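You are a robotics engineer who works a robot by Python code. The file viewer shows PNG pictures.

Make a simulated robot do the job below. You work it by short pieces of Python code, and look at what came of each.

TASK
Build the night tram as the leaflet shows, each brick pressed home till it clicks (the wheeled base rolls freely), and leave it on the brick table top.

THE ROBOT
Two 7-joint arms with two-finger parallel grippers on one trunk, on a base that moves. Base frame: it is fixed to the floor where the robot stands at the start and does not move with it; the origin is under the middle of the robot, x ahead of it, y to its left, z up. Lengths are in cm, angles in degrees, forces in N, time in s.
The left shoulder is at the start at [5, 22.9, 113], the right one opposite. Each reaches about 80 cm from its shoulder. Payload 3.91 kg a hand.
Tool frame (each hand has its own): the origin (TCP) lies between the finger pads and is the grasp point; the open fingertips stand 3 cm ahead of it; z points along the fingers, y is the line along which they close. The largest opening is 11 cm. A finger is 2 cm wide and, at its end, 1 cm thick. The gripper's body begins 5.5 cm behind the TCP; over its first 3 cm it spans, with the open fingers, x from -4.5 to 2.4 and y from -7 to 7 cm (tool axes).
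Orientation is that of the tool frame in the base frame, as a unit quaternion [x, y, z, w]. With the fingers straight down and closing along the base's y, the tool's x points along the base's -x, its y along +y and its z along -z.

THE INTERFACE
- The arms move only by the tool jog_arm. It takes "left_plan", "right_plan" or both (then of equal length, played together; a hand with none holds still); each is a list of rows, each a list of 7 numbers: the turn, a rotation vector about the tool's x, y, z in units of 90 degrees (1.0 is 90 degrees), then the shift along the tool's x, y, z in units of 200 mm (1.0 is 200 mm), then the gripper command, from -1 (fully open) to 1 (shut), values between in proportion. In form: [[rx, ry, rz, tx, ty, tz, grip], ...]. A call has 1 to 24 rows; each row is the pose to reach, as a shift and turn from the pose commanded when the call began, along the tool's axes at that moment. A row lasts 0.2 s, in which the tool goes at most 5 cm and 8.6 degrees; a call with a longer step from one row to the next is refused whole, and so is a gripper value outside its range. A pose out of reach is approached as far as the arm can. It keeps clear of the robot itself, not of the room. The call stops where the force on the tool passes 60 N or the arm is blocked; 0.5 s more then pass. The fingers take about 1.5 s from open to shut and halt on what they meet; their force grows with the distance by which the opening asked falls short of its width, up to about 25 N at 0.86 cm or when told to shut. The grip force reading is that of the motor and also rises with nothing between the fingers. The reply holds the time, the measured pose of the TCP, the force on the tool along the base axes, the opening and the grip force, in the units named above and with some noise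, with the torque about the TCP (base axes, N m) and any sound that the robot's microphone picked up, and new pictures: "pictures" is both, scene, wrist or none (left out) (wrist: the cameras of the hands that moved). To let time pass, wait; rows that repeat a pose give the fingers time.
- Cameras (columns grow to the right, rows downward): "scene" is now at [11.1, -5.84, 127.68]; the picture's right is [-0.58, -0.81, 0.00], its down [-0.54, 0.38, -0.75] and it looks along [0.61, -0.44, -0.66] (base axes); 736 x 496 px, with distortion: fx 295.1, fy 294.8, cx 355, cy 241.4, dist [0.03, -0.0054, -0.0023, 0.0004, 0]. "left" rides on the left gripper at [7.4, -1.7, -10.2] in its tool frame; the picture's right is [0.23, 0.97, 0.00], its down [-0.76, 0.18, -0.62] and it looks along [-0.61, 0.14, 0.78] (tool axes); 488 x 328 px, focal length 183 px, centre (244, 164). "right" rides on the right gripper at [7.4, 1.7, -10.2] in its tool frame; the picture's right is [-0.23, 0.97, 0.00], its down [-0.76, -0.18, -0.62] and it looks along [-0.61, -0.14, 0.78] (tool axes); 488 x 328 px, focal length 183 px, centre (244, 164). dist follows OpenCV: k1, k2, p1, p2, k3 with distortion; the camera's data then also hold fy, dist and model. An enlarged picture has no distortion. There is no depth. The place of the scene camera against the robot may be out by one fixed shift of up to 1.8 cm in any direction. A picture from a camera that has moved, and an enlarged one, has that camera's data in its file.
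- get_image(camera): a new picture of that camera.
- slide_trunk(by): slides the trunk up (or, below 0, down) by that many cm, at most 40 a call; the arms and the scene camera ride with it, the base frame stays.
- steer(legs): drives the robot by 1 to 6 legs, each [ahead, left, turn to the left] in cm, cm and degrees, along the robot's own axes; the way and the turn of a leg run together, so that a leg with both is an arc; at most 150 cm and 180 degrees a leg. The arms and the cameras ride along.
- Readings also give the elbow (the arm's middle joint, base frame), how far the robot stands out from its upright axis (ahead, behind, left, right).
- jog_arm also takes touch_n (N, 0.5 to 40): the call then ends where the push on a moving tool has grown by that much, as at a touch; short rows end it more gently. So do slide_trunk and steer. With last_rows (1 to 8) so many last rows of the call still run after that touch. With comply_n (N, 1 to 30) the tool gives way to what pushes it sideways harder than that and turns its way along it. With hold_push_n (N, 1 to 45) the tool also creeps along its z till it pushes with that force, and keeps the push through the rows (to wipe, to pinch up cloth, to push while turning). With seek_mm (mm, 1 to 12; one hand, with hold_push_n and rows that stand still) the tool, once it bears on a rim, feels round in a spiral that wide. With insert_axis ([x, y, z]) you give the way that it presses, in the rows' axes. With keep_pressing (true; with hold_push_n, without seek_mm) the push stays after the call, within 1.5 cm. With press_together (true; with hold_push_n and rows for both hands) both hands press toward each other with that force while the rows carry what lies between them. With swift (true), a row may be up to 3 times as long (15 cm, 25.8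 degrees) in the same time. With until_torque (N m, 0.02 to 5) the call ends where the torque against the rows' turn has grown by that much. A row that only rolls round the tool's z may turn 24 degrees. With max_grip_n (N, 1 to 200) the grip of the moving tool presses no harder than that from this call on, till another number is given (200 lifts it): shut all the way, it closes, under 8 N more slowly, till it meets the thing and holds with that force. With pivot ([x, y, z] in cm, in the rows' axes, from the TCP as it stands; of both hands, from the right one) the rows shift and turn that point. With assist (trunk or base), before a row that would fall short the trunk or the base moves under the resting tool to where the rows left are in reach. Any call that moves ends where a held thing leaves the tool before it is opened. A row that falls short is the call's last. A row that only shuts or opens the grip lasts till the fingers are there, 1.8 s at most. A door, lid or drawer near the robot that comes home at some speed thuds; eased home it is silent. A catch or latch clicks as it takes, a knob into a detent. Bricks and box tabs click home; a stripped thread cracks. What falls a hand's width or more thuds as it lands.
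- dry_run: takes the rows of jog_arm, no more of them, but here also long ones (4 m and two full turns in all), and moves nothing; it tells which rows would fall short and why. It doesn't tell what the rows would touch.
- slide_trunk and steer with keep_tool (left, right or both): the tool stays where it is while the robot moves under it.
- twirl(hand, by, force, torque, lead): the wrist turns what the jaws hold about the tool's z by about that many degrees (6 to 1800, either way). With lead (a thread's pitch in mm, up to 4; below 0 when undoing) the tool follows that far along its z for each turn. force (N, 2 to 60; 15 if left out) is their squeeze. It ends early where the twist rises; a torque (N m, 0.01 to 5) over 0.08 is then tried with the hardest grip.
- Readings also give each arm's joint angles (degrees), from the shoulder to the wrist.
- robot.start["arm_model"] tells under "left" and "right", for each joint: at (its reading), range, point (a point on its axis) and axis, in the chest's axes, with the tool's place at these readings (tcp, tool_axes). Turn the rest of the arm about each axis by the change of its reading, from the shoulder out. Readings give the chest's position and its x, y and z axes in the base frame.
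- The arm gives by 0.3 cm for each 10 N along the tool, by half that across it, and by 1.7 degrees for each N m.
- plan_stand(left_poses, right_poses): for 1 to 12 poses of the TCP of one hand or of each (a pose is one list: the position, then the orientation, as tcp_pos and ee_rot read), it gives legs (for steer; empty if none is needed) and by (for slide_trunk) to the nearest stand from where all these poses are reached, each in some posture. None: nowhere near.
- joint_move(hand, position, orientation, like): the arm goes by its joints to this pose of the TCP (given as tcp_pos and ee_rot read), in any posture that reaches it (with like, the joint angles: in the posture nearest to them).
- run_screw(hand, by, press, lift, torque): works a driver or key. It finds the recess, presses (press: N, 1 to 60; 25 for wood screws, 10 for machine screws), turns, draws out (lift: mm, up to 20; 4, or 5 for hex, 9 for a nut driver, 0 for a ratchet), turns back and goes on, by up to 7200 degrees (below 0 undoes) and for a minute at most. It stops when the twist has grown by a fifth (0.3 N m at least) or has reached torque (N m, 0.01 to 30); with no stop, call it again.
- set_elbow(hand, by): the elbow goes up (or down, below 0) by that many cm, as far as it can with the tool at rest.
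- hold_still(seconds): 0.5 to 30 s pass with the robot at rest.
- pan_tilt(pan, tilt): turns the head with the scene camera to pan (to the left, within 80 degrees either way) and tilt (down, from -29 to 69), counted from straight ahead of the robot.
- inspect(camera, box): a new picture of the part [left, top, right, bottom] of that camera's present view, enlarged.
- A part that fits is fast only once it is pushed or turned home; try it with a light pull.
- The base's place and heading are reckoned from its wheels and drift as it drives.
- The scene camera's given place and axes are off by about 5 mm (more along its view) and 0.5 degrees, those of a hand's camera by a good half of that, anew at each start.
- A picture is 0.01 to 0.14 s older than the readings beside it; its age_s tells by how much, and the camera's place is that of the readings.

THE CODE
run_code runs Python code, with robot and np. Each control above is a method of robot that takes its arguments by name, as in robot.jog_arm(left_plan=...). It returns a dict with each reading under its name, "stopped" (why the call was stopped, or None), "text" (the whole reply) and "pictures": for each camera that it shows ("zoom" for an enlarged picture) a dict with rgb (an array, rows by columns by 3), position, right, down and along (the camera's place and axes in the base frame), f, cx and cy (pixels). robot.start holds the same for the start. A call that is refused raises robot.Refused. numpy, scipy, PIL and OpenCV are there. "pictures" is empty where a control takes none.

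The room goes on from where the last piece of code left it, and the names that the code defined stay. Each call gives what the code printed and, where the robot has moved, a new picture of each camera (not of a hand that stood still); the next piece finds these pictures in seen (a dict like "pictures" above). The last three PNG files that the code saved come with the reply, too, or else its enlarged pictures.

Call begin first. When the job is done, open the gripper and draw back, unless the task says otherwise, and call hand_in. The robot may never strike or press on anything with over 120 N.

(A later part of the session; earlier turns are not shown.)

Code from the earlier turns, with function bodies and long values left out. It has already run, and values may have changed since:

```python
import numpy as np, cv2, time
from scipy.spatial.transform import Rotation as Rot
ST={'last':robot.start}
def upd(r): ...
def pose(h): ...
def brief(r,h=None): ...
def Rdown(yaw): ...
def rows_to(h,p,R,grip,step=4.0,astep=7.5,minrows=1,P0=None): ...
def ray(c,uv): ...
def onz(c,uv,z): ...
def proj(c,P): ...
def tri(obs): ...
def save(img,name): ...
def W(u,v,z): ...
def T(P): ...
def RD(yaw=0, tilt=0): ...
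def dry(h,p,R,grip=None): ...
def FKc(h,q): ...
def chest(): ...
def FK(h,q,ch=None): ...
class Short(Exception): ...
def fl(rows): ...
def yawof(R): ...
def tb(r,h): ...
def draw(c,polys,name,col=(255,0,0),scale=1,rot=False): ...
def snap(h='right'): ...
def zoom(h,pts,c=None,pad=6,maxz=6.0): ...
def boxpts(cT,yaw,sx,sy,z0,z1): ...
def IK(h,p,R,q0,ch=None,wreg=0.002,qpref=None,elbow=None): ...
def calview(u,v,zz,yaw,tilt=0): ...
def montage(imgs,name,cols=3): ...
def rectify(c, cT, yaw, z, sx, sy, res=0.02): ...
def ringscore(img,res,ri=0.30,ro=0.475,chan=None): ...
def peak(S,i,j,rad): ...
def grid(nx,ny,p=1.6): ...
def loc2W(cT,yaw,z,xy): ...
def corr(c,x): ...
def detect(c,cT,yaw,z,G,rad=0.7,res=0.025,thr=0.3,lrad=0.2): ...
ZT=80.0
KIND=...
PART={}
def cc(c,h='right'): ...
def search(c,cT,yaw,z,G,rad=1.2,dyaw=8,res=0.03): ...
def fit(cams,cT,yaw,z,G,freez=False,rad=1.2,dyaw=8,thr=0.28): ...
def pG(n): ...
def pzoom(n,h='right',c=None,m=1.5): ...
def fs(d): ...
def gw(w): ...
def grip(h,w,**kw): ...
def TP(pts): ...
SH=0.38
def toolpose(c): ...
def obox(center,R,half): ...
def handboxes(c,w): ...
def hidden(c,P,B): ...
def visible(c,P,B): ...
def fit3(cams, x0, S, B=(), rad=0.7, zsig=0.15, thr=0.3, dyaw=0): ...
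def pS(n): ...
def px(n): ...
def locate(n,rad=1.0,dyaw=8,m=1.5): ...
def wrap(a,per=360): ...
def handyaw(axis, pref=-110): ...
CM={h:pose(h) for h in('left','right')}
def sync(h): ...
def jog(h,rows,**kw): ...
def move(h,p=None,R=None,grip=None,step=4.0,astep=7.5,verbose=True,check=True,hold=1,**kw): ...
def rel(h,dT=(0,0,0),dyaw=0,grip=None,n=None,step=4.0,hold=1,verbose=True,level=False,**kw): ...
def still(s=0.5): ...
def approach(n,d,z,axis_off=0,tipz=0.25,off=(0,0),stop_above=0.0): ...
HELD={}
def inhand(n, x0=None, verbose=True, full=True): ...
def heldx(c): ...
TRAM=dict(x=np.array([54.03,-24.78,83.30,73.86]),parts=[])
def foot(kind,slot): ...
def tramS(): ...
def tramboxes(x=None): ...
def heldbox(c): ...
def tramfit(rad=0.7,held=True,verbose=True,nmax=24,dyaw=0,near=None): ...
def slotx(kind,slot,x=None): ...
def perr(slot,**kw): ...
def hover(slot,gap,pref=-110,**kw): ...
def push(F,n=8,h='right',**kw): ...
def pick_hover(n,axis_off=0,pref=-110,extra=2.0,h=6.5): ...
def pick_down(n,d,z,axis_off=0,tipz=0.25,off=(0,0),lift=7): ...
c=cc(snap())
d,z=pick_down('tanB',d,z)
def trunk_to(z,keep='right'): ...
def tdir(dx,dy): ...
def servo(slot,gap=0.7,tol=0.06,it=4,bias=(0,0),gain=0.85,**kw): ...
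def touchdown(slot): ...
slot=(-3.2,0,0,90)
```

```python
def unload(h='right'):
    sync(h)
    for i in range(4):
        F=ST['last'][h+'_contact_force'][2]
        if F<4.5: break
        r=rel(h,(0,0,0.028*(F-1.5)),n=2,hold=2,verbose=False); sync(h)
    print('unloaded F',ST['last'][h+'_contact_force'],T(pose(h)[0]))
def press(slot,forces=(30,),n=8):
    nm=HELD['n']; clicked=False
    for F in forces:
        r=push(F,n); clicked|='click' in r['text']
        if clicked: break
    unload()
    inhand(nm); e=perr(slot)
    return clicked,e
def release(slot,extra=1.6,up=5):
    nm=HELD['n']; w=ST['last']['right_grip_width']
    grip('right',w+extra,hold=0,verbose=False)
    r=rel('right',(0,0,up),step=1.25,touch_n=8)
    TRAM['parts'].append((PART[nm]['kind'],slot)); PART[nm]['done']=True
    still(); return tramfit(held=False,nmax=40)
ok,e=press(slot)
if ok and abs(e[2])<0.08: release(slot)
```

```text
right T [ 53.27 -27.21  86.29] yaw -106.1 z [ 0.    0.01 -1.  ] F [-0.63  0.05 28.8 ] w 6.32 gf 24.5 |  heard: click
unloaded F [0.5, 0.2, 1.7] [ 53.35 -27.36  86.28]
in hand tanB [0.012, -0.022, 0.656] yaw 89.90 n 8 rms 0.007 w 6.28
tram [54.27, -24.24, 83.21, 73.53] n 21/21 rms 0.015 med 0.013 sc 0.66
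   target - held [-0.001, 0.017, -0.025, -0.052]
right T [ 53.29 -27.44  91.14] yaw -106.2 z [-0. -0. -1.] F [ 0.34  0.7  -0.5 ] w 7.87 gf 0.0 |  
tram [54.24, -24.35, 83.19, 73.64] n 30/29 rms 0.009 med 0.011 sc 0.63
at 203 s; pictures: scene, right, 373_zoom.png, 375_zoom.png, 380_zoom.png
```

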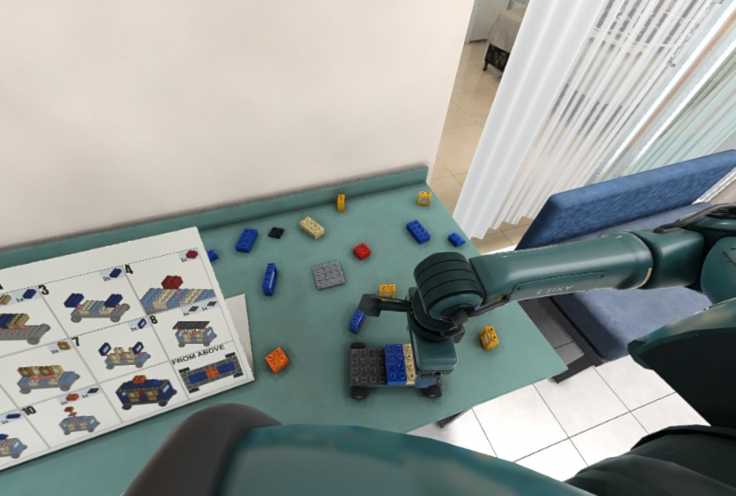

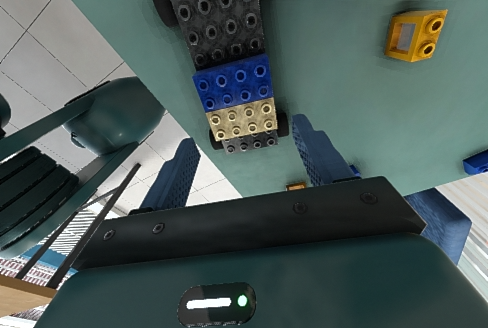

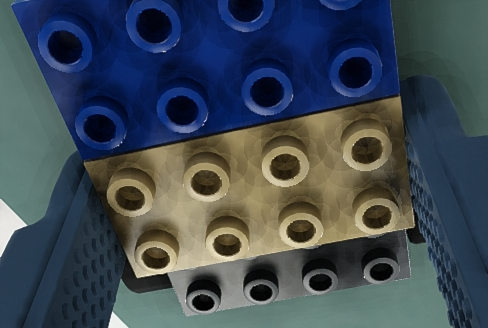

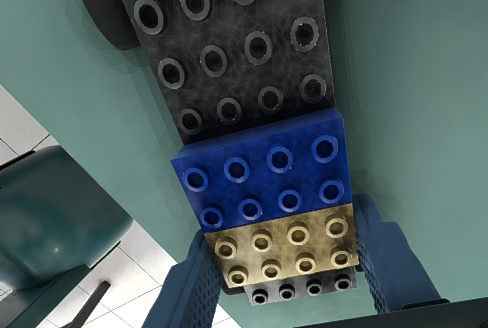

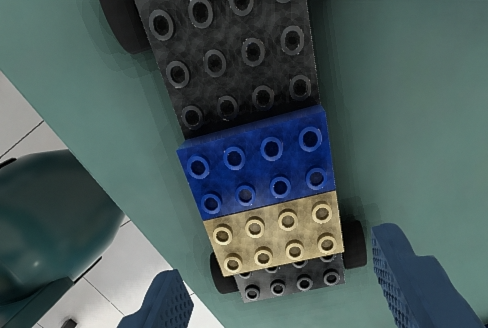

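```python
for n in ['tanA','yA','yB','black','blueA','blueB','red']: PART[n]['c']=PART[n]['c']+[0.5,0.25]
def tiltR(dirn,t): return RD(dirn+180,-t)
def tilt_tcp(c,R,t,tipz=0.25,back=0.7):
    g=R.apply([0,0,3-back]); tr=np.radians(t)
    return W(c[0],c[1],ZT+tipz+np.sin(tr)*1.0+back*np.cos(tr))-g
def tilt_hover(n,dirn,t,w,up=6,tipz=0.25,back=0.7,rad=1.5):
    p=PART[n]; R=tiltR(dirn,t); P=tilt_tcp(p['c'],R,t,tipz,back)
    move('right',P+[0,0,up],R,grip=gw(w)); still()
    d,z=locate(n,rad=rad,dyaw=10)
    print(ST['last']['right_joint angles'],'elbow',T(ST['last']['right_elbow']))
    return d,z
def tilt_down(n,d,z,t,tipz=0.25,back=0.7,lift=7,off=(0,0),per=90):
    PART[n].update(c=d['c'],yaw=d['yaw'])
    def delta(d,z):
        tp,tR=toolpose(z); dy=wrap(d['yaw']-yawof(tR),per); R=Rot.from_euler('z',dy,degrees=True)*tR
        c=T(loc2W(d['c'],d['yaw'],0,list(off))[0])[:2]
        P=tilt_tcp(c,R,t,tipz,back)+[0,0,np.clip(d['z']-PART[n]['z'],-0.15,0.15)]
        return T(P-tp),dy
    dv,dy=delta(d,z); assert np.hypot(*dv[:2])<3 and abs(dy)<15
    rel('right',(dv[0],dv[1],0),dy,verbose=False)
    r=rel('right',(0,0,dv[2]+0.25),step=1.0,touch_n=6)
    if r['stopped']: raise Exception('touched on the way down')
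    d,z=locate(n,rad=0.6,dyaw=0); dv,dy=delta(d,z); print(dv,dy)
    assert np.hypot(*dv[:2])<0.8 and abs(dv[2])<0.7
    rel('right',dv,dy,hold=2,verbose=False)
    grip('right',0,hold=0)
    inhand(n,d['x'].copy())
    rel('right',(0,0,lift),step=2); still()
    return inhand(n)
move('right',W(66,-27,94),RD(-125))
trunk_to(114)
move('right',W(76,-24,93),tiltR(27,10))
d,z=tilt_hover('tanA',27,25,5.4)
```

```text
right T [ 65.94 -27.08  93.84] yaw -125.1 z [-0.01 -0.   -1.  ] F [0.03 1.14 0.  ] w 7.87 gf 0.0 |  
trunk 113.9 None
right T [ 75.92 -23.85  92.69] yaw -152.8 z [ 0.16  0.08 -0.98] F [-0.03 -0.73 -0.1 ] w 7.87 gf 0.1 |  
right T [ 93.47 -18.08  89.35] yaw -152.8 z [ 0.38  0.19 -0.91] F [-0.56  0.17 -0.3 ] w 5.39 gf 0.2 |  
tanA c [ 94.3  -17.46] yaw 28.7 z 82.41 n 8 rms 0.003 sc 0.67 of 8
[72.0, 15.5, -68.0, 57.0, -118.6, 69.6, 10.8] elbow [ 61.35 -38.43 105.4 ]
at 210 s; pictures: scene, right, left, 391_zoom.png
```

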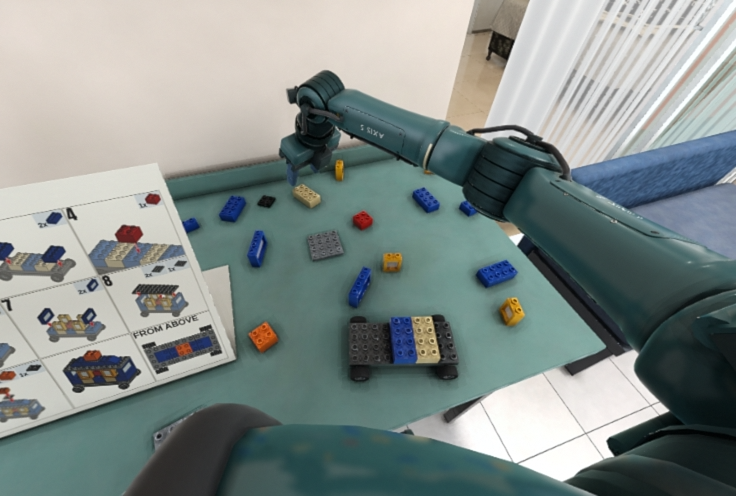

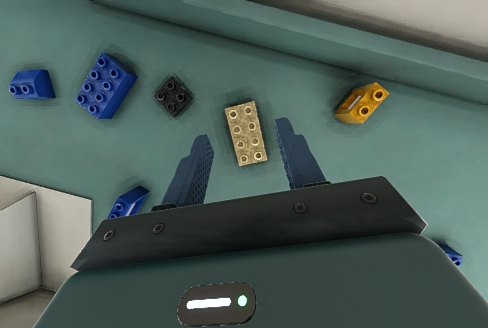

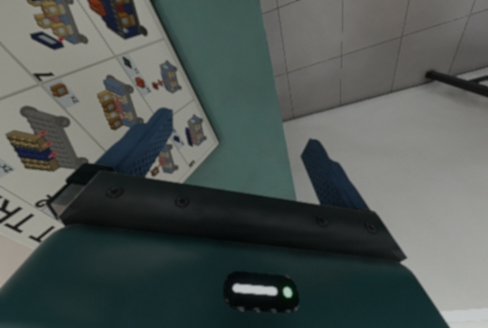

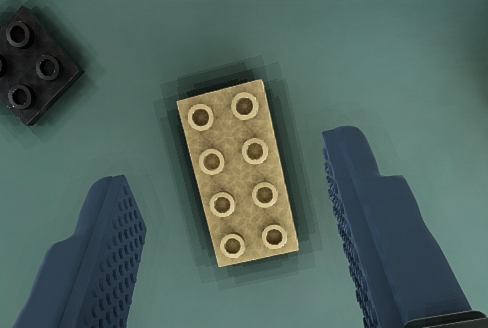

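```python
dA,zA=d,z
c=cc(snap())
print('rim foot',[T(onz(c,uv,80)) for uv in [(93,2),(488,113)]], 'slope2',T(onz(c,(18,90),82.3)))
PART['slope2']=dict(kind='slope',c=T(onz(c,(18,90),82.3))[:2],yaw=0.0,z=82.3)
print(T(onz(c,(13,89),82.3)),T(onz(c,(23,90),82.3)))
for n in ['yA','black','blueA']:
    d_,z_=locate(n,rad=1.5,dyaw=12)
    if d_ and d_['n']==len(pS(n)): PART[n].update(c=d_['c'],yaw=d_['yaw'])
d,z=tilt_down('tanA',dA,zA,25)
```

```text
rim foot [array([103.28,   2.12,  80.  ]), array([102.98, -40.98,  80.  ])] slope2 [92.33  8.27 82.3 ]
[92.28  8.86 82.3 ] [92.48  7.67 82.3 ]
yA c [100.1  -27.29] yaw -20.5 z 84.31 n 2 rms 0.002 sc 0.71 of 2
black c [95.55 -8.16] yaw 33.0 z 81.02 n 1 rms 0.000 sc 0.70 of 4
blueA c [95.03 -0.71] yaw -27.1 z 82.27 n 8 rms 0.004 sc 0.70 of 8
right T [ 93.42 -18.07  83.74] yaw -151.4 z [ 0.37  0.2  -0.91] F [-0.34 -0.29  0.  ] w 5.39 gf 0.1 |  
tanA c [ 94.32 -17.4 ] yaw 28.7 z 82.39 n 8 rms 0.003 sc 0.66 of 8
[-0.09  0.06 -0.25] 0.171388207729251
right T [ 93.54 -17.86  83.61] yaw -151.4 z [ 0.37  0.2  -0.91] F [-0.09  0.39  0.8 ] w 3.05 gf 25.0 |  
in hand tanA [0.272, -0.008, 1.506] yaw -179.91 n 8 rms 0.005 w 3.05
right T [ 93.46 -17.86  90.46] yaw -151.4 z [ 0.37  0.2  -0.91] F [-0.89  0.71 -0.6 ] w 3.05 gf 24.8 |  
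in hand tanA [0.276, -0.008, 1.501] yaw -179.92 n 8 rms 0.006 w 3.05
at 217 s; pictures: scene, right, 403_zoom.png, 407_zoom.png, 411_zoom.png
```

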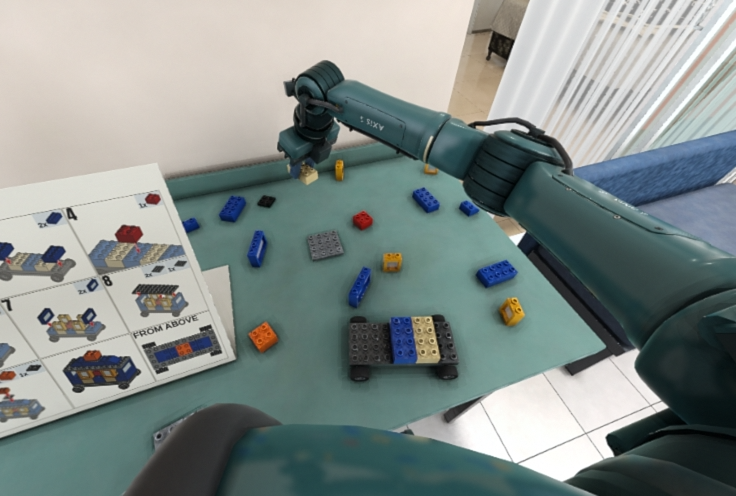

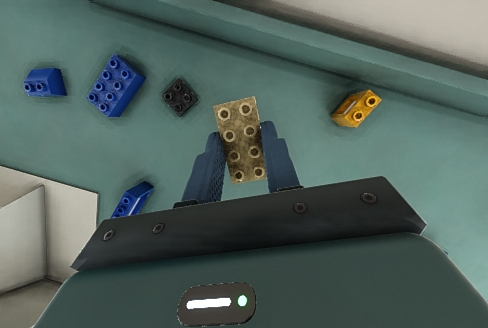

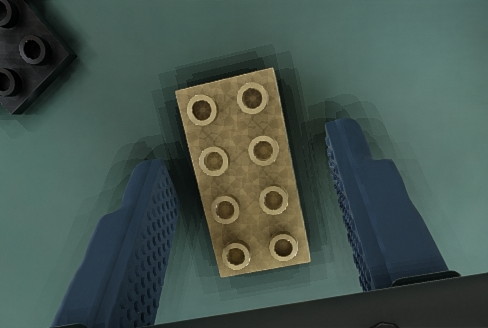

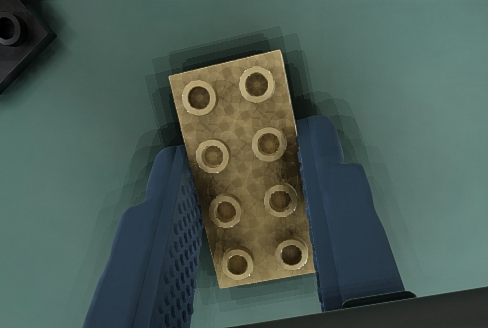

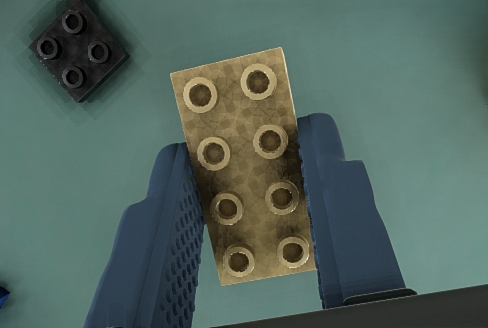

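```python
def put_above(c,yawhand,up):
    n=HELD['n']; R0=CM['right'][1]; R=Rot.from_euler('z',wrap(yawhand-yawof(R0)),degrees=True)*R0
    return move('right',W(c[0],c[1],PART[n]['z']+up)-R.apply(HELD['p']),R)
def put_down(c,yawhand,up=6.5,extra=2.0,rise=7):
    n=HELD['n']; put_above(c,yawhand,up); put_above(c,yawhand,1.0)
    r=rel('right',(0,0,-1.6),n=20,touch_n=3,verbose=False); print('touch',bool(r['stopped']),T(pose('right')[0]))
    assert r['stopped']
    x=heldx(cc(snap())); print('down at',x)
    grip('right',ST['last']['right_grip_width']+extra,hold=0,verbose=False)
    rel('right',(0,0,rise),step=1.75)
    PART[n].update(c=x[:2],yaw=wrap(x[3],180)); still()
    d,z=locate(n,rad=0.7,dyaw=4)
    if d and d['n']>=0.7*len(pS(n)): PART[n].update(c=d['c'],yaw=d['yaw'])
    return d,z
put_down((73,-39),-180)
d,z=pick_hover('tanA',pref=-106)
```

```text
right T [ 72.05 -39.09  89.96] yaw 179.9 z [ 0.42 -0.   -0.91] F [ 0.39  0.51 -0.2 ] w 3.05 gf 25.2 |  
right T [ 72.24 -38.98  84.61] yaw -180.0 z [ 0.42 -0.   -0.91] F [ 0.39  0.09 -0.7 ] w 3.05 gf 24.7 |  
touch True [ 72.31 -39.12  83.7 ]
down at [ 73.2  -38.99  82.44   0.03]
right T [ 72.   -39.01  90.48] yaw -179.9 z [ 0.42 -0.   -0.91] F [-0.27  0.24  0.6 ] w 5.03 gf 0.1 |  
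tanA c [ 73.1  -38.95] yaw -0.1 z 82.29 n 8 rms 0.002 sc 0.66 of 8
right T [ 73.09 -38.82  89.11] yaw -90.1 z [ 0. -0. -1.] F [-0.46 -0.63  0.2 ] w 8.36 gf 0.1 |  
tanA c [ 73.14 -38.97] yaw -0.2 z 82.24 n 8 rms 0.002 sc 0.67 of 8
[65.7, 57.3, -68.8, 101.0, -102.7, 92.9, -48.7]
at 229 s; pictures: scene, right, 423_zoom.png, 428_zoom.png
```

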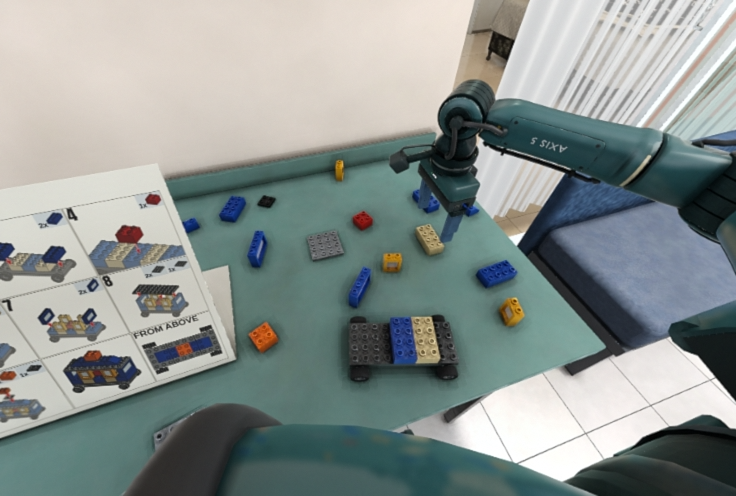

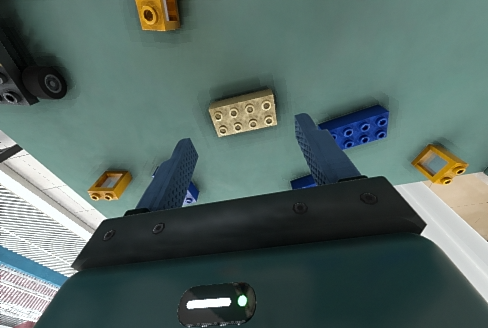

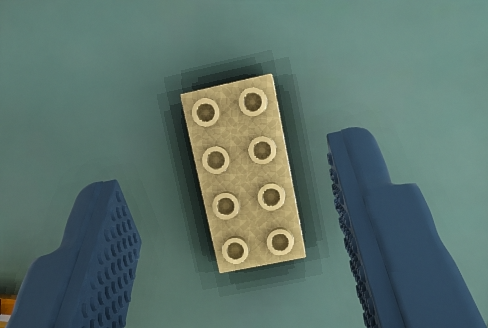

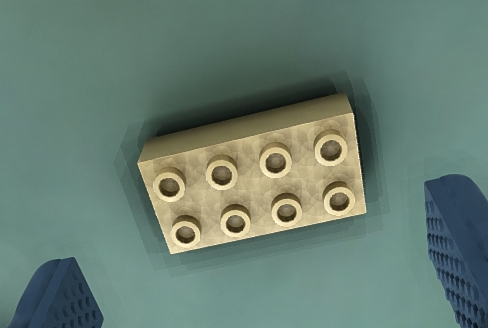

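```python
d,z=pick_down('tanA',d,z,lift=9)
trunk_to(124)
slot=(3.2,0,0,90)
hover((3.45,0,0,90),3.4); still()
servo(slot,gap=2.3,bias=(0.25,0),tol=0.15); servo(slot,bias=(0.25,0),tol=0.3); servo(slot)
e=touchdown(slot)
```

```text
right T [ 73.09 -39.    83.39] yaw -90.1 z [ 0.   -0.01 -1.  ] F [-0.31  0.44 -0.6 ] w 8.36 gf 0.1 |  
tanA c [ 73.21 -39.02] yaw -0.3 z 82.43 n 8 rms 0.006 sc 0.62 of 8
[ 0.09  0.02 -0.08] -0.04878348187637016
right T [ 73.19 -38.96  83.49] yaw -90.1 z [ 0. -0. -1.] F [-0.17  0.27  0.3 ] w 6.27 gf 25.5 |  
in hand tanA [0.046, -0.022, 1.05] yaw 89.97 n 8 rms 0.008 w 6.27
right T [ 73.19 -38.95  92.27] yaw -90.1 z [ 0. -0. -1.] F [-0.32 -0.39  0.7 ] w 6.27 gf 24.9 |  
in hand tanA [0.047, -0.022, 1.05] yaw 89.99 n 8 rms 0.009 w 6.27
trunk 124.04 None
right T [ 55.22 -21.05  90.07] yaw -106.3 z [-0.  0. -1.] F [ 0.08  0.53 -0.2 ] w 6.27 gf 25.1 |  
tram [54.21, -24.34, 83.39, 73.56] n 16/20 rms 0.005 med 0.006 sc 0.64
   target - held [-0.172, -0.153, -3.381, -0.022]
tram [54.21, -24.38, 83.07, 73.55] n 16/16 rms 0.004 med 0.004 sc 0.64
   target - held [-0.05, -0.269, -2.297, -0.08]
tram [54.21, -24.38, 83.06, 73.56] n 16/16 rms 0.006 med 0.006 sc 0.64
   target - held [-0.051, -0.275, -2.301, -0.072]
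tram [54.23, -24.38, 83.21, 73.55] n 16/16 rms 0.011 med 0.009 sc 0.57
   target - held [-0.069, -0.459, -0.751, -0.085]
tram [54.23, -24.38, 83.21, 73.54] n 16/16 rms 0.010 med 0.008 sc 0.57
   target - held [-0.068, -0.457, -0.746, -0.094]
tram [54.25, -24.27, 83.31, 73.68] n 12/12 rms 0.007 med 0.009 sc 0.64
   target - held [-0.026, -0.049, -0.775, -0.066]
touch: True
tram [54.33, -24.27, 83.26, 73.52] n 16/16 rms 0.006 med 0.008 sc 0.63
   target - held [0.005, 0.028, -0.311, -0.084]
at 247 s; pictures: scene, right, left, 459_zoom.png, 462_zoom.png, 465_zoom.png
```

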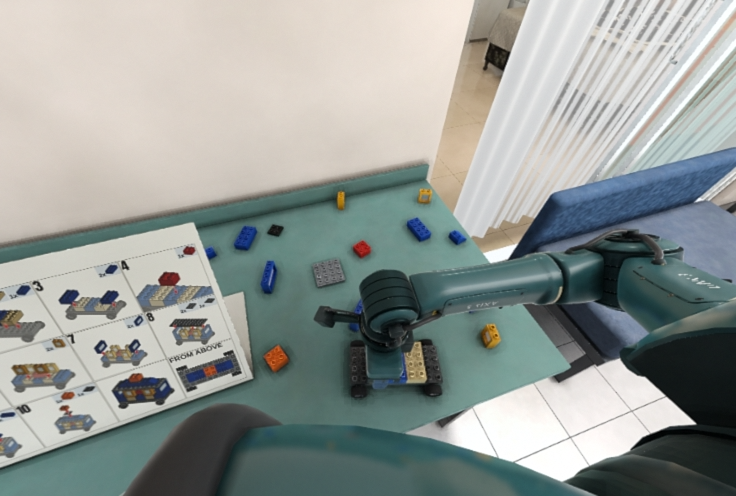

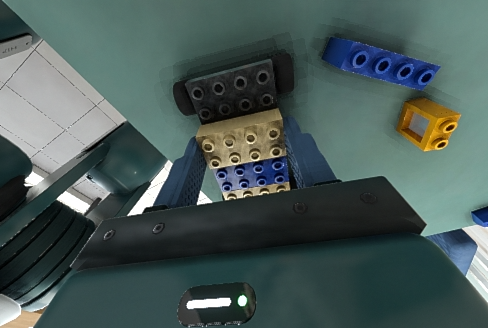

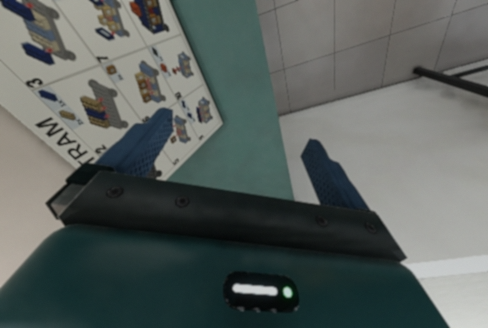

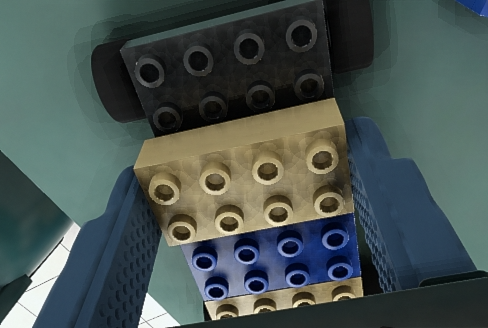

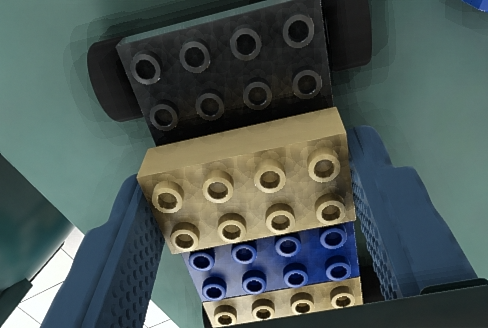

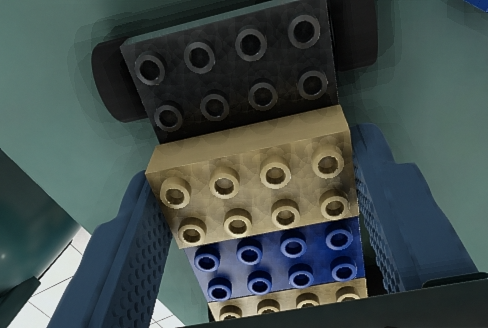

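```python
ok,e=press(slot)
if ok and abs(e[2])<0.08: release(slot)
```

```text
right T [ 55.17 -21.15  86.2 ] yaw -106.1 z [ 0.01  0.01 -1.  ] F [-1.19 -0.19 26.2 ] w 6.34 gf 24.6 |  heard: click
unloaded F [0.5, -0.1, 0.5] [ 55.13 -21.33  86.3 ]
in hand tanA [0.086, -0.025, 0.718] yaw 89.93 n 8 rms 0.011 w 6.31
tram [54.24, -24.3, 83.32, 73.4] n 12/12 rms 0.010 med 0.013 sc 0.68
   target - held [0.001, -0.005, 0.027, -0.167]
right T [ 55.03 -21.25  91.29] yaw -106.3 z [-0.    0.01 -1.  ] F [ 0.36  0.19 -0.1 ] w 7.88 gf 0.0 |  
tram [54.22, -24.24, 83.21, 73.68] n 36/36 rms 0.007 med 0.008 sc 0.56
at 255 s; pictures: scene, right, 472_zoom.png, 474_zoom.png, 479_zoom.png
```

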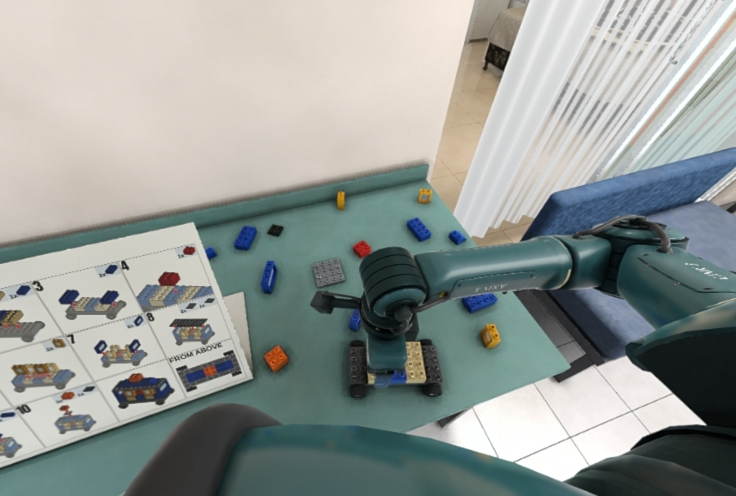

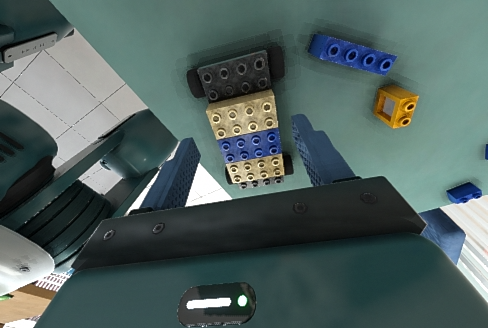

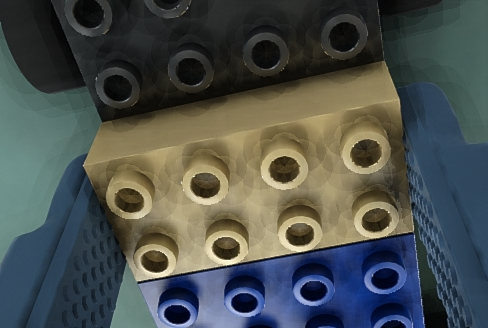

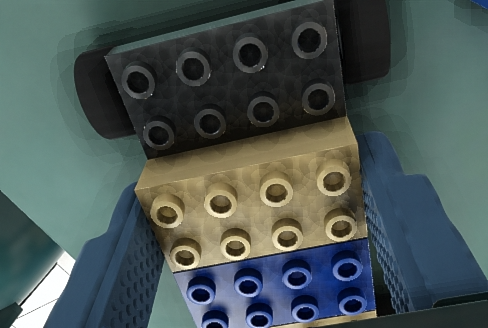

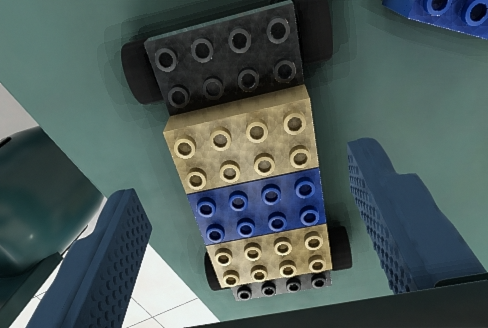

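```python
def approach(n,d,z,axis_off=0,tipz=0.25,off=(0,0),stop_above=0.0):
    # off: place of the TCP from the stud-grid centre, along the tool's x and y
    tp,tR=toolpose(z); t=T(tp); k=KIND[PART[n]['kind']]
    dy=wrap(d['yaw']+axis_off-90-yawof(tR),180)
    c=d['c']+T(RD(yawof(tR)+dy).apply([off[0],off[1],0]))[:2]
    ztar=d['z']-SH-k[2]+tipz+3+stop_above
    return np.r_[c-t[:2],ztar-t[2]],dy
PART['blueD'].update(c=np.array([61.65,-47.1]),yaw=94.0); PART['yD'].update(c=np.array([53.9,-44.15]),yaw=-14.1)
d,z=pick_hover('blueD',pref=-150)
d,z=pick_down('blueD',d,z,off=(0.3,0),lift=8)
slot=(-6.4,0,0,90)
hover((-6.65,0,0,90),3.4); still(); print(ST['last']['right_joint angles'])
servo(slot,gap=2.3,bias=(-0.25,0),tol=0.15); servo(slot,bias=(-0.25,0),tol=0.3); servo(slot)
e=touchdown(slot)
```

```text
right T [ 61.53 -47.28  89.07] yaw -176.3 z [ 0. -0. -1.] F [-0.12  0.49 -0.3 ] w 8.39 gf 0.0 |  
blueD c [ 61.68 -47.04] yaw 93.8 z 82.40 n 8 rms 0.003 sc 0.73 of 8
[37.3, 79.1, -63.1, 113.8, -109.2, 71.0, 32.0]
right T [ 61.91 -46.95  83.38] yaw -176.2 z [ 0. -0. -1.] F [ 0.85 -0.51 -0.3 ] w 8.39 gf 0.0 |  
blueD c [ 61.62 -46.95] yaw 93.9 z 82.29 n 8 rms 0.007 sc 0.71 of 8
[ 0.17 -0.02 -0.08] 0.08217205262343441
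right T [ 62.09 -47.01  83.43] yaw -176.2 z [ 0. -0. -1.] F [ 0.19 -1.19  0.2 ] w 6.29 gf 24.9 |  
in hand blueD [-0.416, -0.009, 1.018] yaw -90.13 n 8 rms 0.008 w 6.29
right T [ 61.93 -46.94  91.2 ] yaw -176.2 z [ 0. -0. -1.] F [-0.1  -0.02  0.5 ] w 6.29 gf 24.7 |  
in hand blueD [-0.416, -0.01, 1.022] yaw -90.08 n 8 rms 0.010 w 6.29
right T [ 52.67 -30.3   89.95] yaw -106.3 z [ 0.  0. -1.] F [-0.54 -0.34 -0.9 ] w 6.29 gf 25.0 |  
[39.7, 62.8, -75.0, 138.6, -127.3, 86.1, 0.4]
tram [54.16, -24.15, 83.14, 73.7] n 17/17 rms 0.005 med 0.006 sc 0.71
   target - held [-0.015, 0.329, -3.448, 0.03]
tram [54.24, -24.09, 83.19, 73.57] n 17/17 rms 0.006 med 0.006 sc 0.70
   target - held [0.13, 0.271, -2.339, 0.027]
tram [54.24, -24.09, 83.19, 73.56] n 17/17 rms 0.007 med 0.008 sc 0.70
   target - held [0.128, 0.271, -2.34, 0.014]
tram [54.25, -24.25, 83.19, 73.58] n 18/17 rms 0.012 med 0.007 sc 0.71
   target - held [-0.021, 0.076, -0.587, -0.053]
tram [54.26, -24.24, 83.2, 73.6] n 17/17 rms 0.007 med 0.006 sc 0.72
   target - held [-0.017, 0.078, -0.575, -0.04]
tram [54.31, -24.19, 83.22, 73.66] n 17/18 rms 0.007 med 0.006 sc 0.72
   target - held [0.002, 0.1, -0.723, 0.007]
tram [54.27, -24.22, 83.24, 73.6] n 18/18 rms 0.007 med 0.010 sc 0.72
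   target - held [-0.037, 0.002, -0.729, 0.0]
touch: True
tram [54.15, -24.13, 83.22, 73.44] n 18/18 rms 0.009 med 0.008 sc 0.72
   target - held [-0.009, 0.007, -0.378, -0.09]
at 275 s; pictures: scene, right, 517_zoom.png, 520_zoom.png, 523_zoom.png
```

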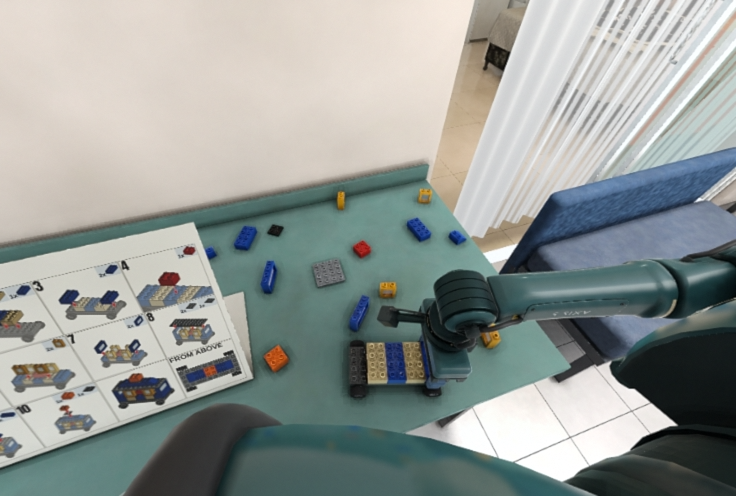

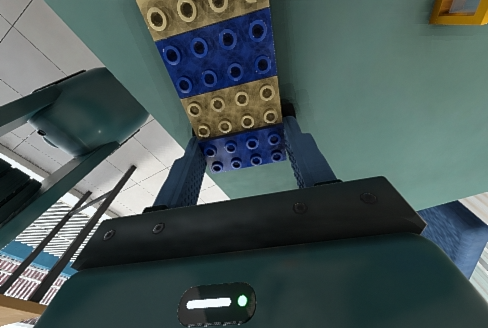

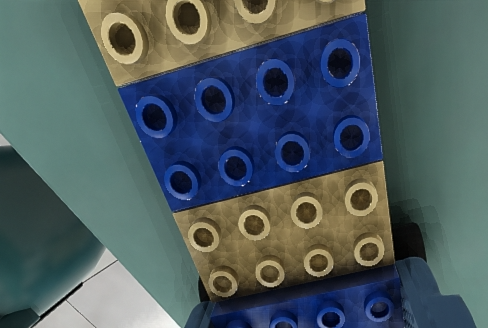

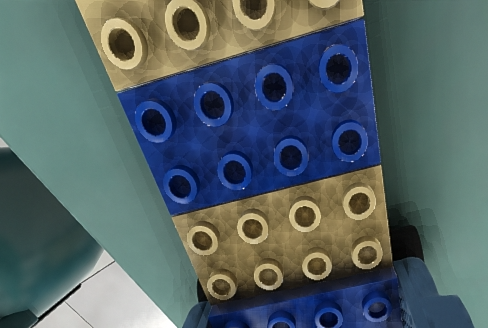

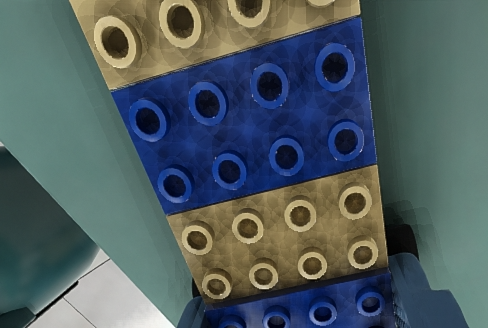

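```python
ok,e=press(slot)
if ok and abs(e[2])<0.08: release(slot)
```

```text
right T [ 52.49 -29.58  86.16] yaw -106.1 z [ 0.01  0.01 -1.  ] F [ 1.26 -0.1  31.2 ] w 6.29 gf 24.6 |  heard: click
unloaded F [1.1, -0.8, 0.4] [ 52.39 -29.84  86.15]
in hand blueD [-0.385, -0.017, 0.645] yaw -90.17 n 8 rms 0.008 w 6.29
tram [54.23, -24.1, 83.25, 73.26] n 17/18 rms 0.008 med 0.008 sc 0.72
   target - held [-0.004, -0.005, -0.055, 0.01]
right T [ 52.49 -29.81  91.17] yaw -105.9 z [ 0. -0. -1.] F [-0.   -0.41 -0.7 ] w 7.9 gf 0.0 |  
tram [54.15, -24.13, 83.2, 73.44] n 27/26 rms 0.007 med 0.005 sc 0.73
at 283 s; pictures: scene, right, 530_zoom.png, 532_zoom.png, 537_zoom.png
```

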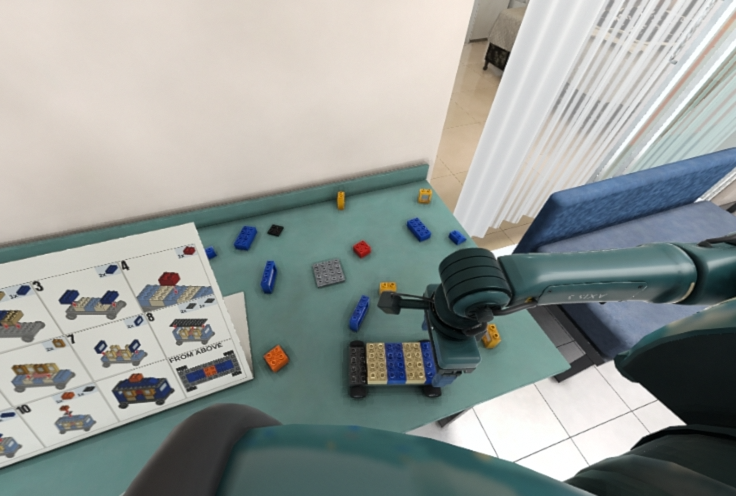

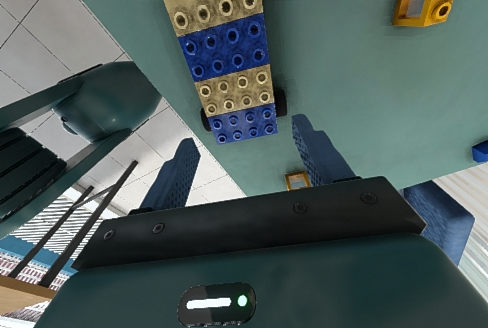

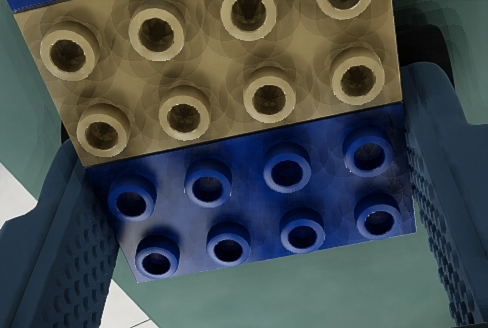

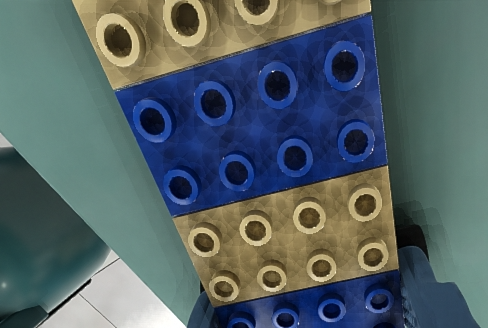

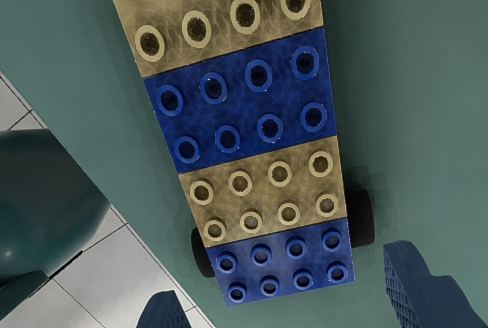

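```python
move('right',W(66,-36,92),RD(-100))
trunk_to(118)
d,z=pick_hover('blueB',pref=-100)
d,z=pick_down('blueB',d,z,off=(-0.3,0),lift=9)
move('right',W(66,-28,93),RD(-100))
trunk_to(124)
slot=(6.4,0,0,90)
hover((6.65,0,0,90),3.4); still(); print(ST['last']['right_joint angles'])
servo(slot,gap=2.3,bias=(0.25,0),tol=0.15); servo(slot,bias=(0.25,0),tol=0.3); servo(slot)
e=touchdown(slot)
```

```text
right T [ 66.1  -35.56  92.  ] yaw -99.8 z [-0.01 -0.   -1.  ] F [ 0.   0.  -0.4] w 7.9 gf 0.1 |  
trunk 117.81 None
right T [ 84.43 -43.75  88.79] yaw -80.0 z [-0. -0. -1.] F [ 0.04 -0.61  0.1 ] w 8.41 gf 0.0 |  
blueB c [ 84.36 -43.68] yaw 8.1 z 82.36 n 8 rms 0.003 sc 0.67 of 8
[67.5, 41.1, -67.4, 61.5, -108.2, 88.4, -82.4]
right T [ 84.68 -43.78  83.71] yaw -81.6 z [-0. -0. -1.] F [0.39 0.09 0.3 ] w 8.41 gf 0.1 |  
blueB c [ 84.44 -43.78] yaw 8.1 z 82.36 n 8 rms 0.007 sc 0.64 of 8
[-0.2  -0.13 -0.42] -0.19594621542609048
right T [ 84.37 -44.06  83.4 ] yaw -82.1 z [-0. -0. -1.] F [ 0.51 -0.39 -0.2 ] w 6.32 gf 25.4 |  
in hand blueB [0.363, -0.026, 0.967] yaw 90.04 n 8 rms 0.007 w 6.32
right T [ 84.43 -43.93  92.29] yaw -82.1 z [-0. -0. -1.] F [ 0.9 -0.3 -0.6] w 6.32 gf 24.8 |  
in hand blueB [0.363, -0.027, 0.97] yaw 90.04 n 8 rms 0.008 w 6.32
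right T [ 66.07 -28.    93.17] yaw -100.0 z [-0. -0. -1.] F [-0.54 -0.75 -0.3 ] w 6.32 gf 25.1 |  
trunk 124.1 None
right T [ 56.2  -18.21  89.92] yaw -106.7 z [ 0. -0. -1.] F [ 0.14 -0.58  0.1 ] w 6.32 gf 24.6 |  
[46.2, 33.9, -78.3, 125.0, -127.6, 98.3, 11.4]
tram [54.1, -24.25, 83.33, 73.33] n 8/8 rms 0.001 med 0.002 sc 0.57
   target - held [-0.311, -0.289, -3.309, 0.023]
tram [54.14, -24.04, 83.31, 73.33] n 8/8 rms 0.004 med 0.006 sc 0.64
   target - held [-0.028, -0.258, -2.352, 0.074]
tram [54.14, -24.04, 83.32, 73.31] n 8/8 rms 0.005 med 0.006 sc 0.64
   target - held [-0.024, -0.252, -2.343, 0.061]
tram [54.09, -24.16, 83.31, 73.23] n 4/4 rms 0.001 med 0.001 sc 0.71
   target - held [0.162, -0.209, -0.796, -0.112]
tram [54.09, -24.16, 83.31, 73.22] n 4/4 rms 0.001 med 0.001 sc 0.71
   target - held [0.164, -0.205, -0.791, -0.124]
tram [54.12, -24.18, 83.32, 73.27] n 4/4 rms 0.001 med 0.001 sc 0.71
   target - held [-0.029, -0.007, -0.646, -0.042]
touch: True
tram [54.08, -24.22, 83.29, 73.3] n 8/8 rms 0.003 med 0.004 sc 0.72
   target - held [-0.073, 0.024, -0.396, 0.015]
at 307 s; pictures: scene, right, 578_zoom.png, 581_zoom.png, 584_zoom.png
```

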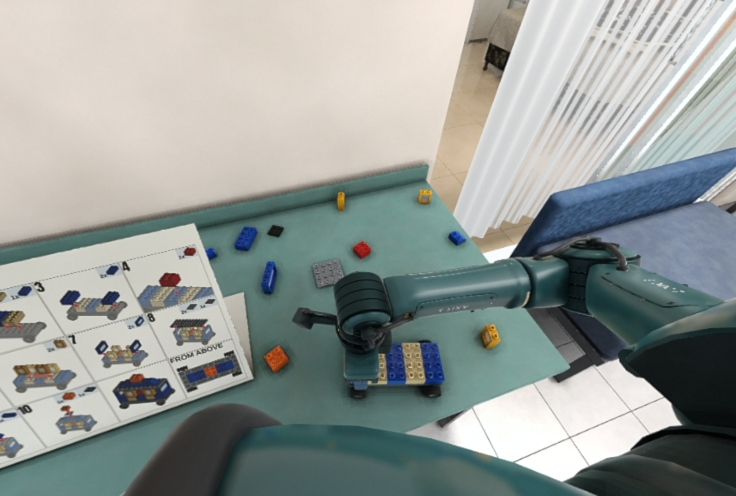

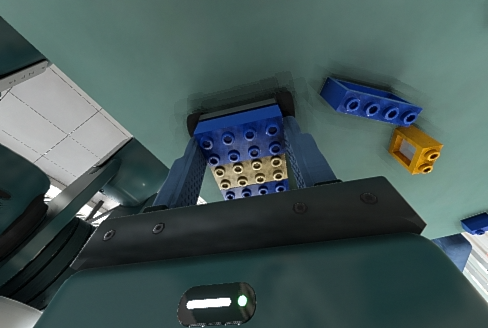

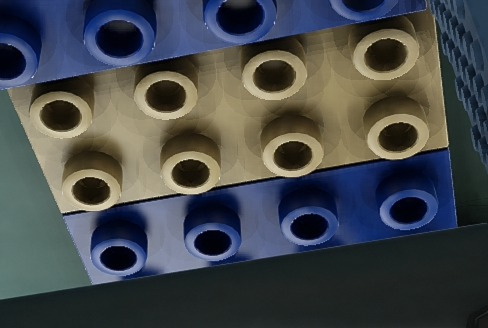

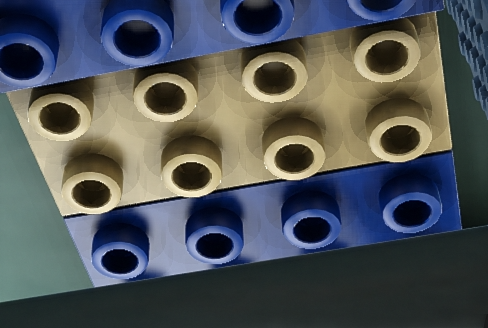

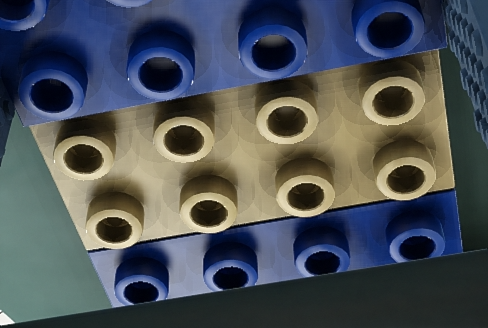

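```python
r=push(8,n=5); inhand('blueB'); e=perr(slot)
```

```text
right T [ 56.04 -18.42  87.02] yaw -106.7 z [-0.  0. -1.] F [ 1.09 -0.66  6.8 ] w 6.32 gf 24.5 |  
in hand blueB [0.371, -0.022, 0.96] yaw 90.12 n 8 rms 0.009 w 6.32
tram [54.12, -24.05, 83.22, 73.45] n 8/8 rms 0.002 med 0.003 sc 0.72
   target - held [-0.091, 0.027, -0.396, -0.009]
at 308 s; pictures: scene, 588_zoom.png, 590_zoom.png
```

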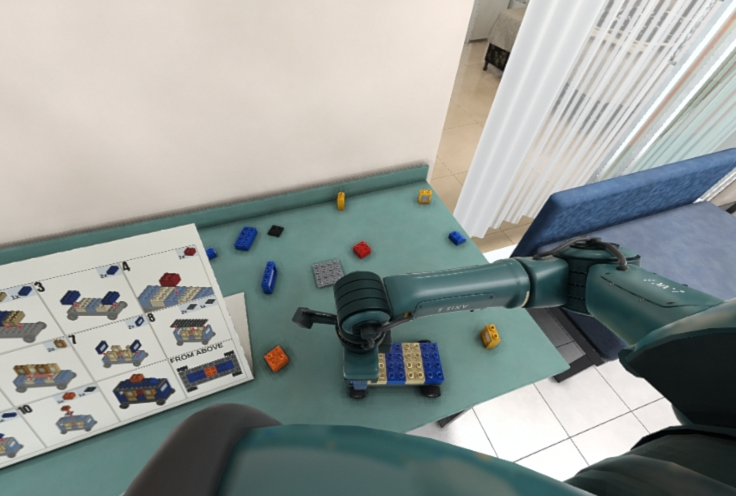

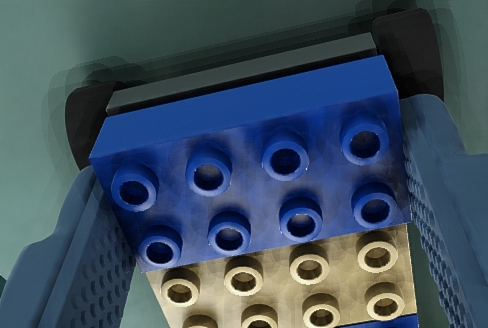

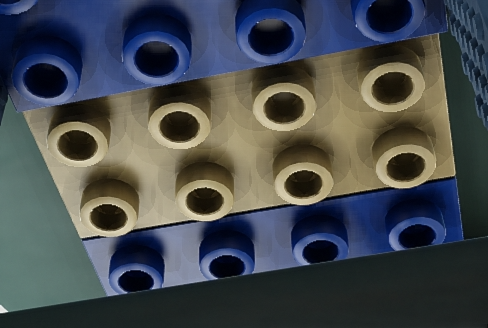

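```python
def settle(slot,e,tol=0.04,tries=6):
    for i in range(tries):
        if np.hypot(e[0],e[1])<tol and abs(e[3])<0.5: return e
        rel('right',(0,0,0.22),n=1,hold=1,verbose=False)
        e=perr(slot,verbose=False)
        rel('right',(e[0],e[1],0),e[3]*0.5 if abs(e[3])>0.3 else 0,n=1,hold=2,verbose=False)
        r=rel('right',(0,0,-0.7),n=10,touch_n=3.5,verbose=False); print('touch:',bool(r['stopped']))
        e=perr(slot)
    raise Exception('not centred')
unload(); e=perr(slot)
e=settle(slot,e)
```

```text
unloaded F [-0.2, -0.2, 3.5] [ 56.02 -18.46  86.89]
tram [54.23, -24.12, 83.12, 73.38] n 8/8 rms 0.003 med 0.004 sc 0.72
   target - held [-0.083, 0.021, -0.405, -0.027]
   target - held [0.029, -0.016, -0.551, -0.034]
touch: True
tram [54.16, -24.12, 83.26, 73.42] n 8/8 rms 0.003 med 0.004 sc 0.72
   target - held [0.001, -0.025, -0.33, -0.076]
at 313 s; pictures: scene, 595_zoom.png, 598_zoom.png, 602_zoom.png
```

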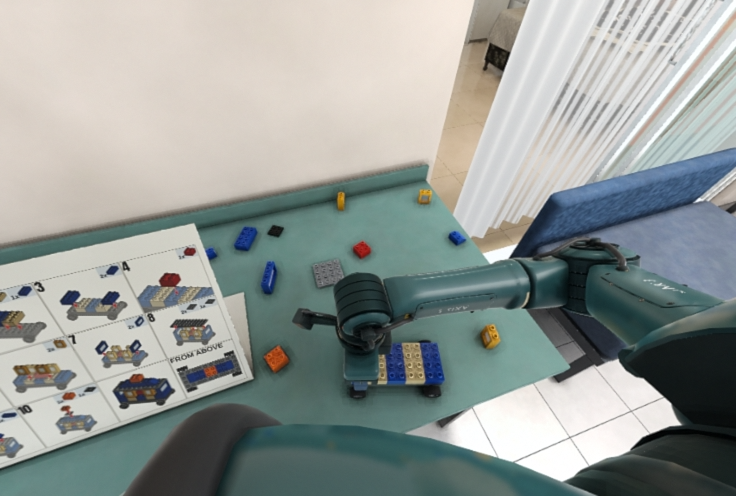

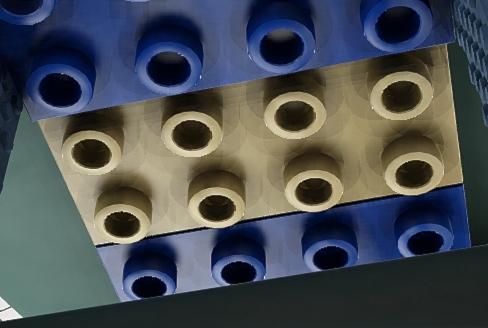

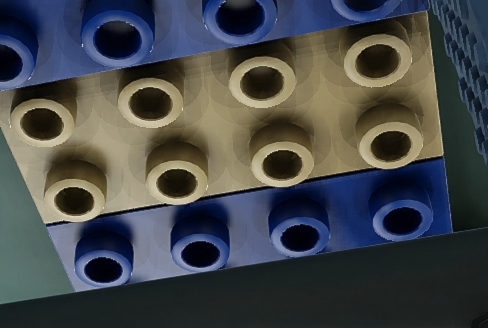

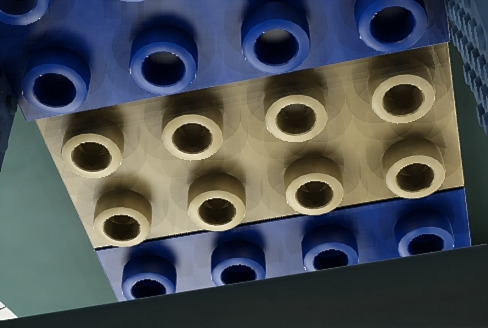

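```python
ok,e=press(slot)
if ok and abs(e[2])<0.08: release(slot)
```

```text
right T [ 56.05 -18.17  86.24] yaw -106.7 z [ 0.  0. -1.] F [-2.69  0.48 26.3 ] w 6.29 gf 24.4 |  
unloaded F [-2.0, 0.9, 2.2] [ 55.89 -18.39  86.2 ]
in hand blueB [0.317, -0.027, 0.592] yaw 89.83 n 8 rms 0.003 w 6.31
tram [54.23, -24.27, 83.26, 73.14] n 4/8 rms 0.002 med 0.002 sc 0.76
   target - held [0.009, 0.012, -0.033, 0.026]
at 317 s; pictures: scene, right, 609_zoom.png, 611_zoom.png
```

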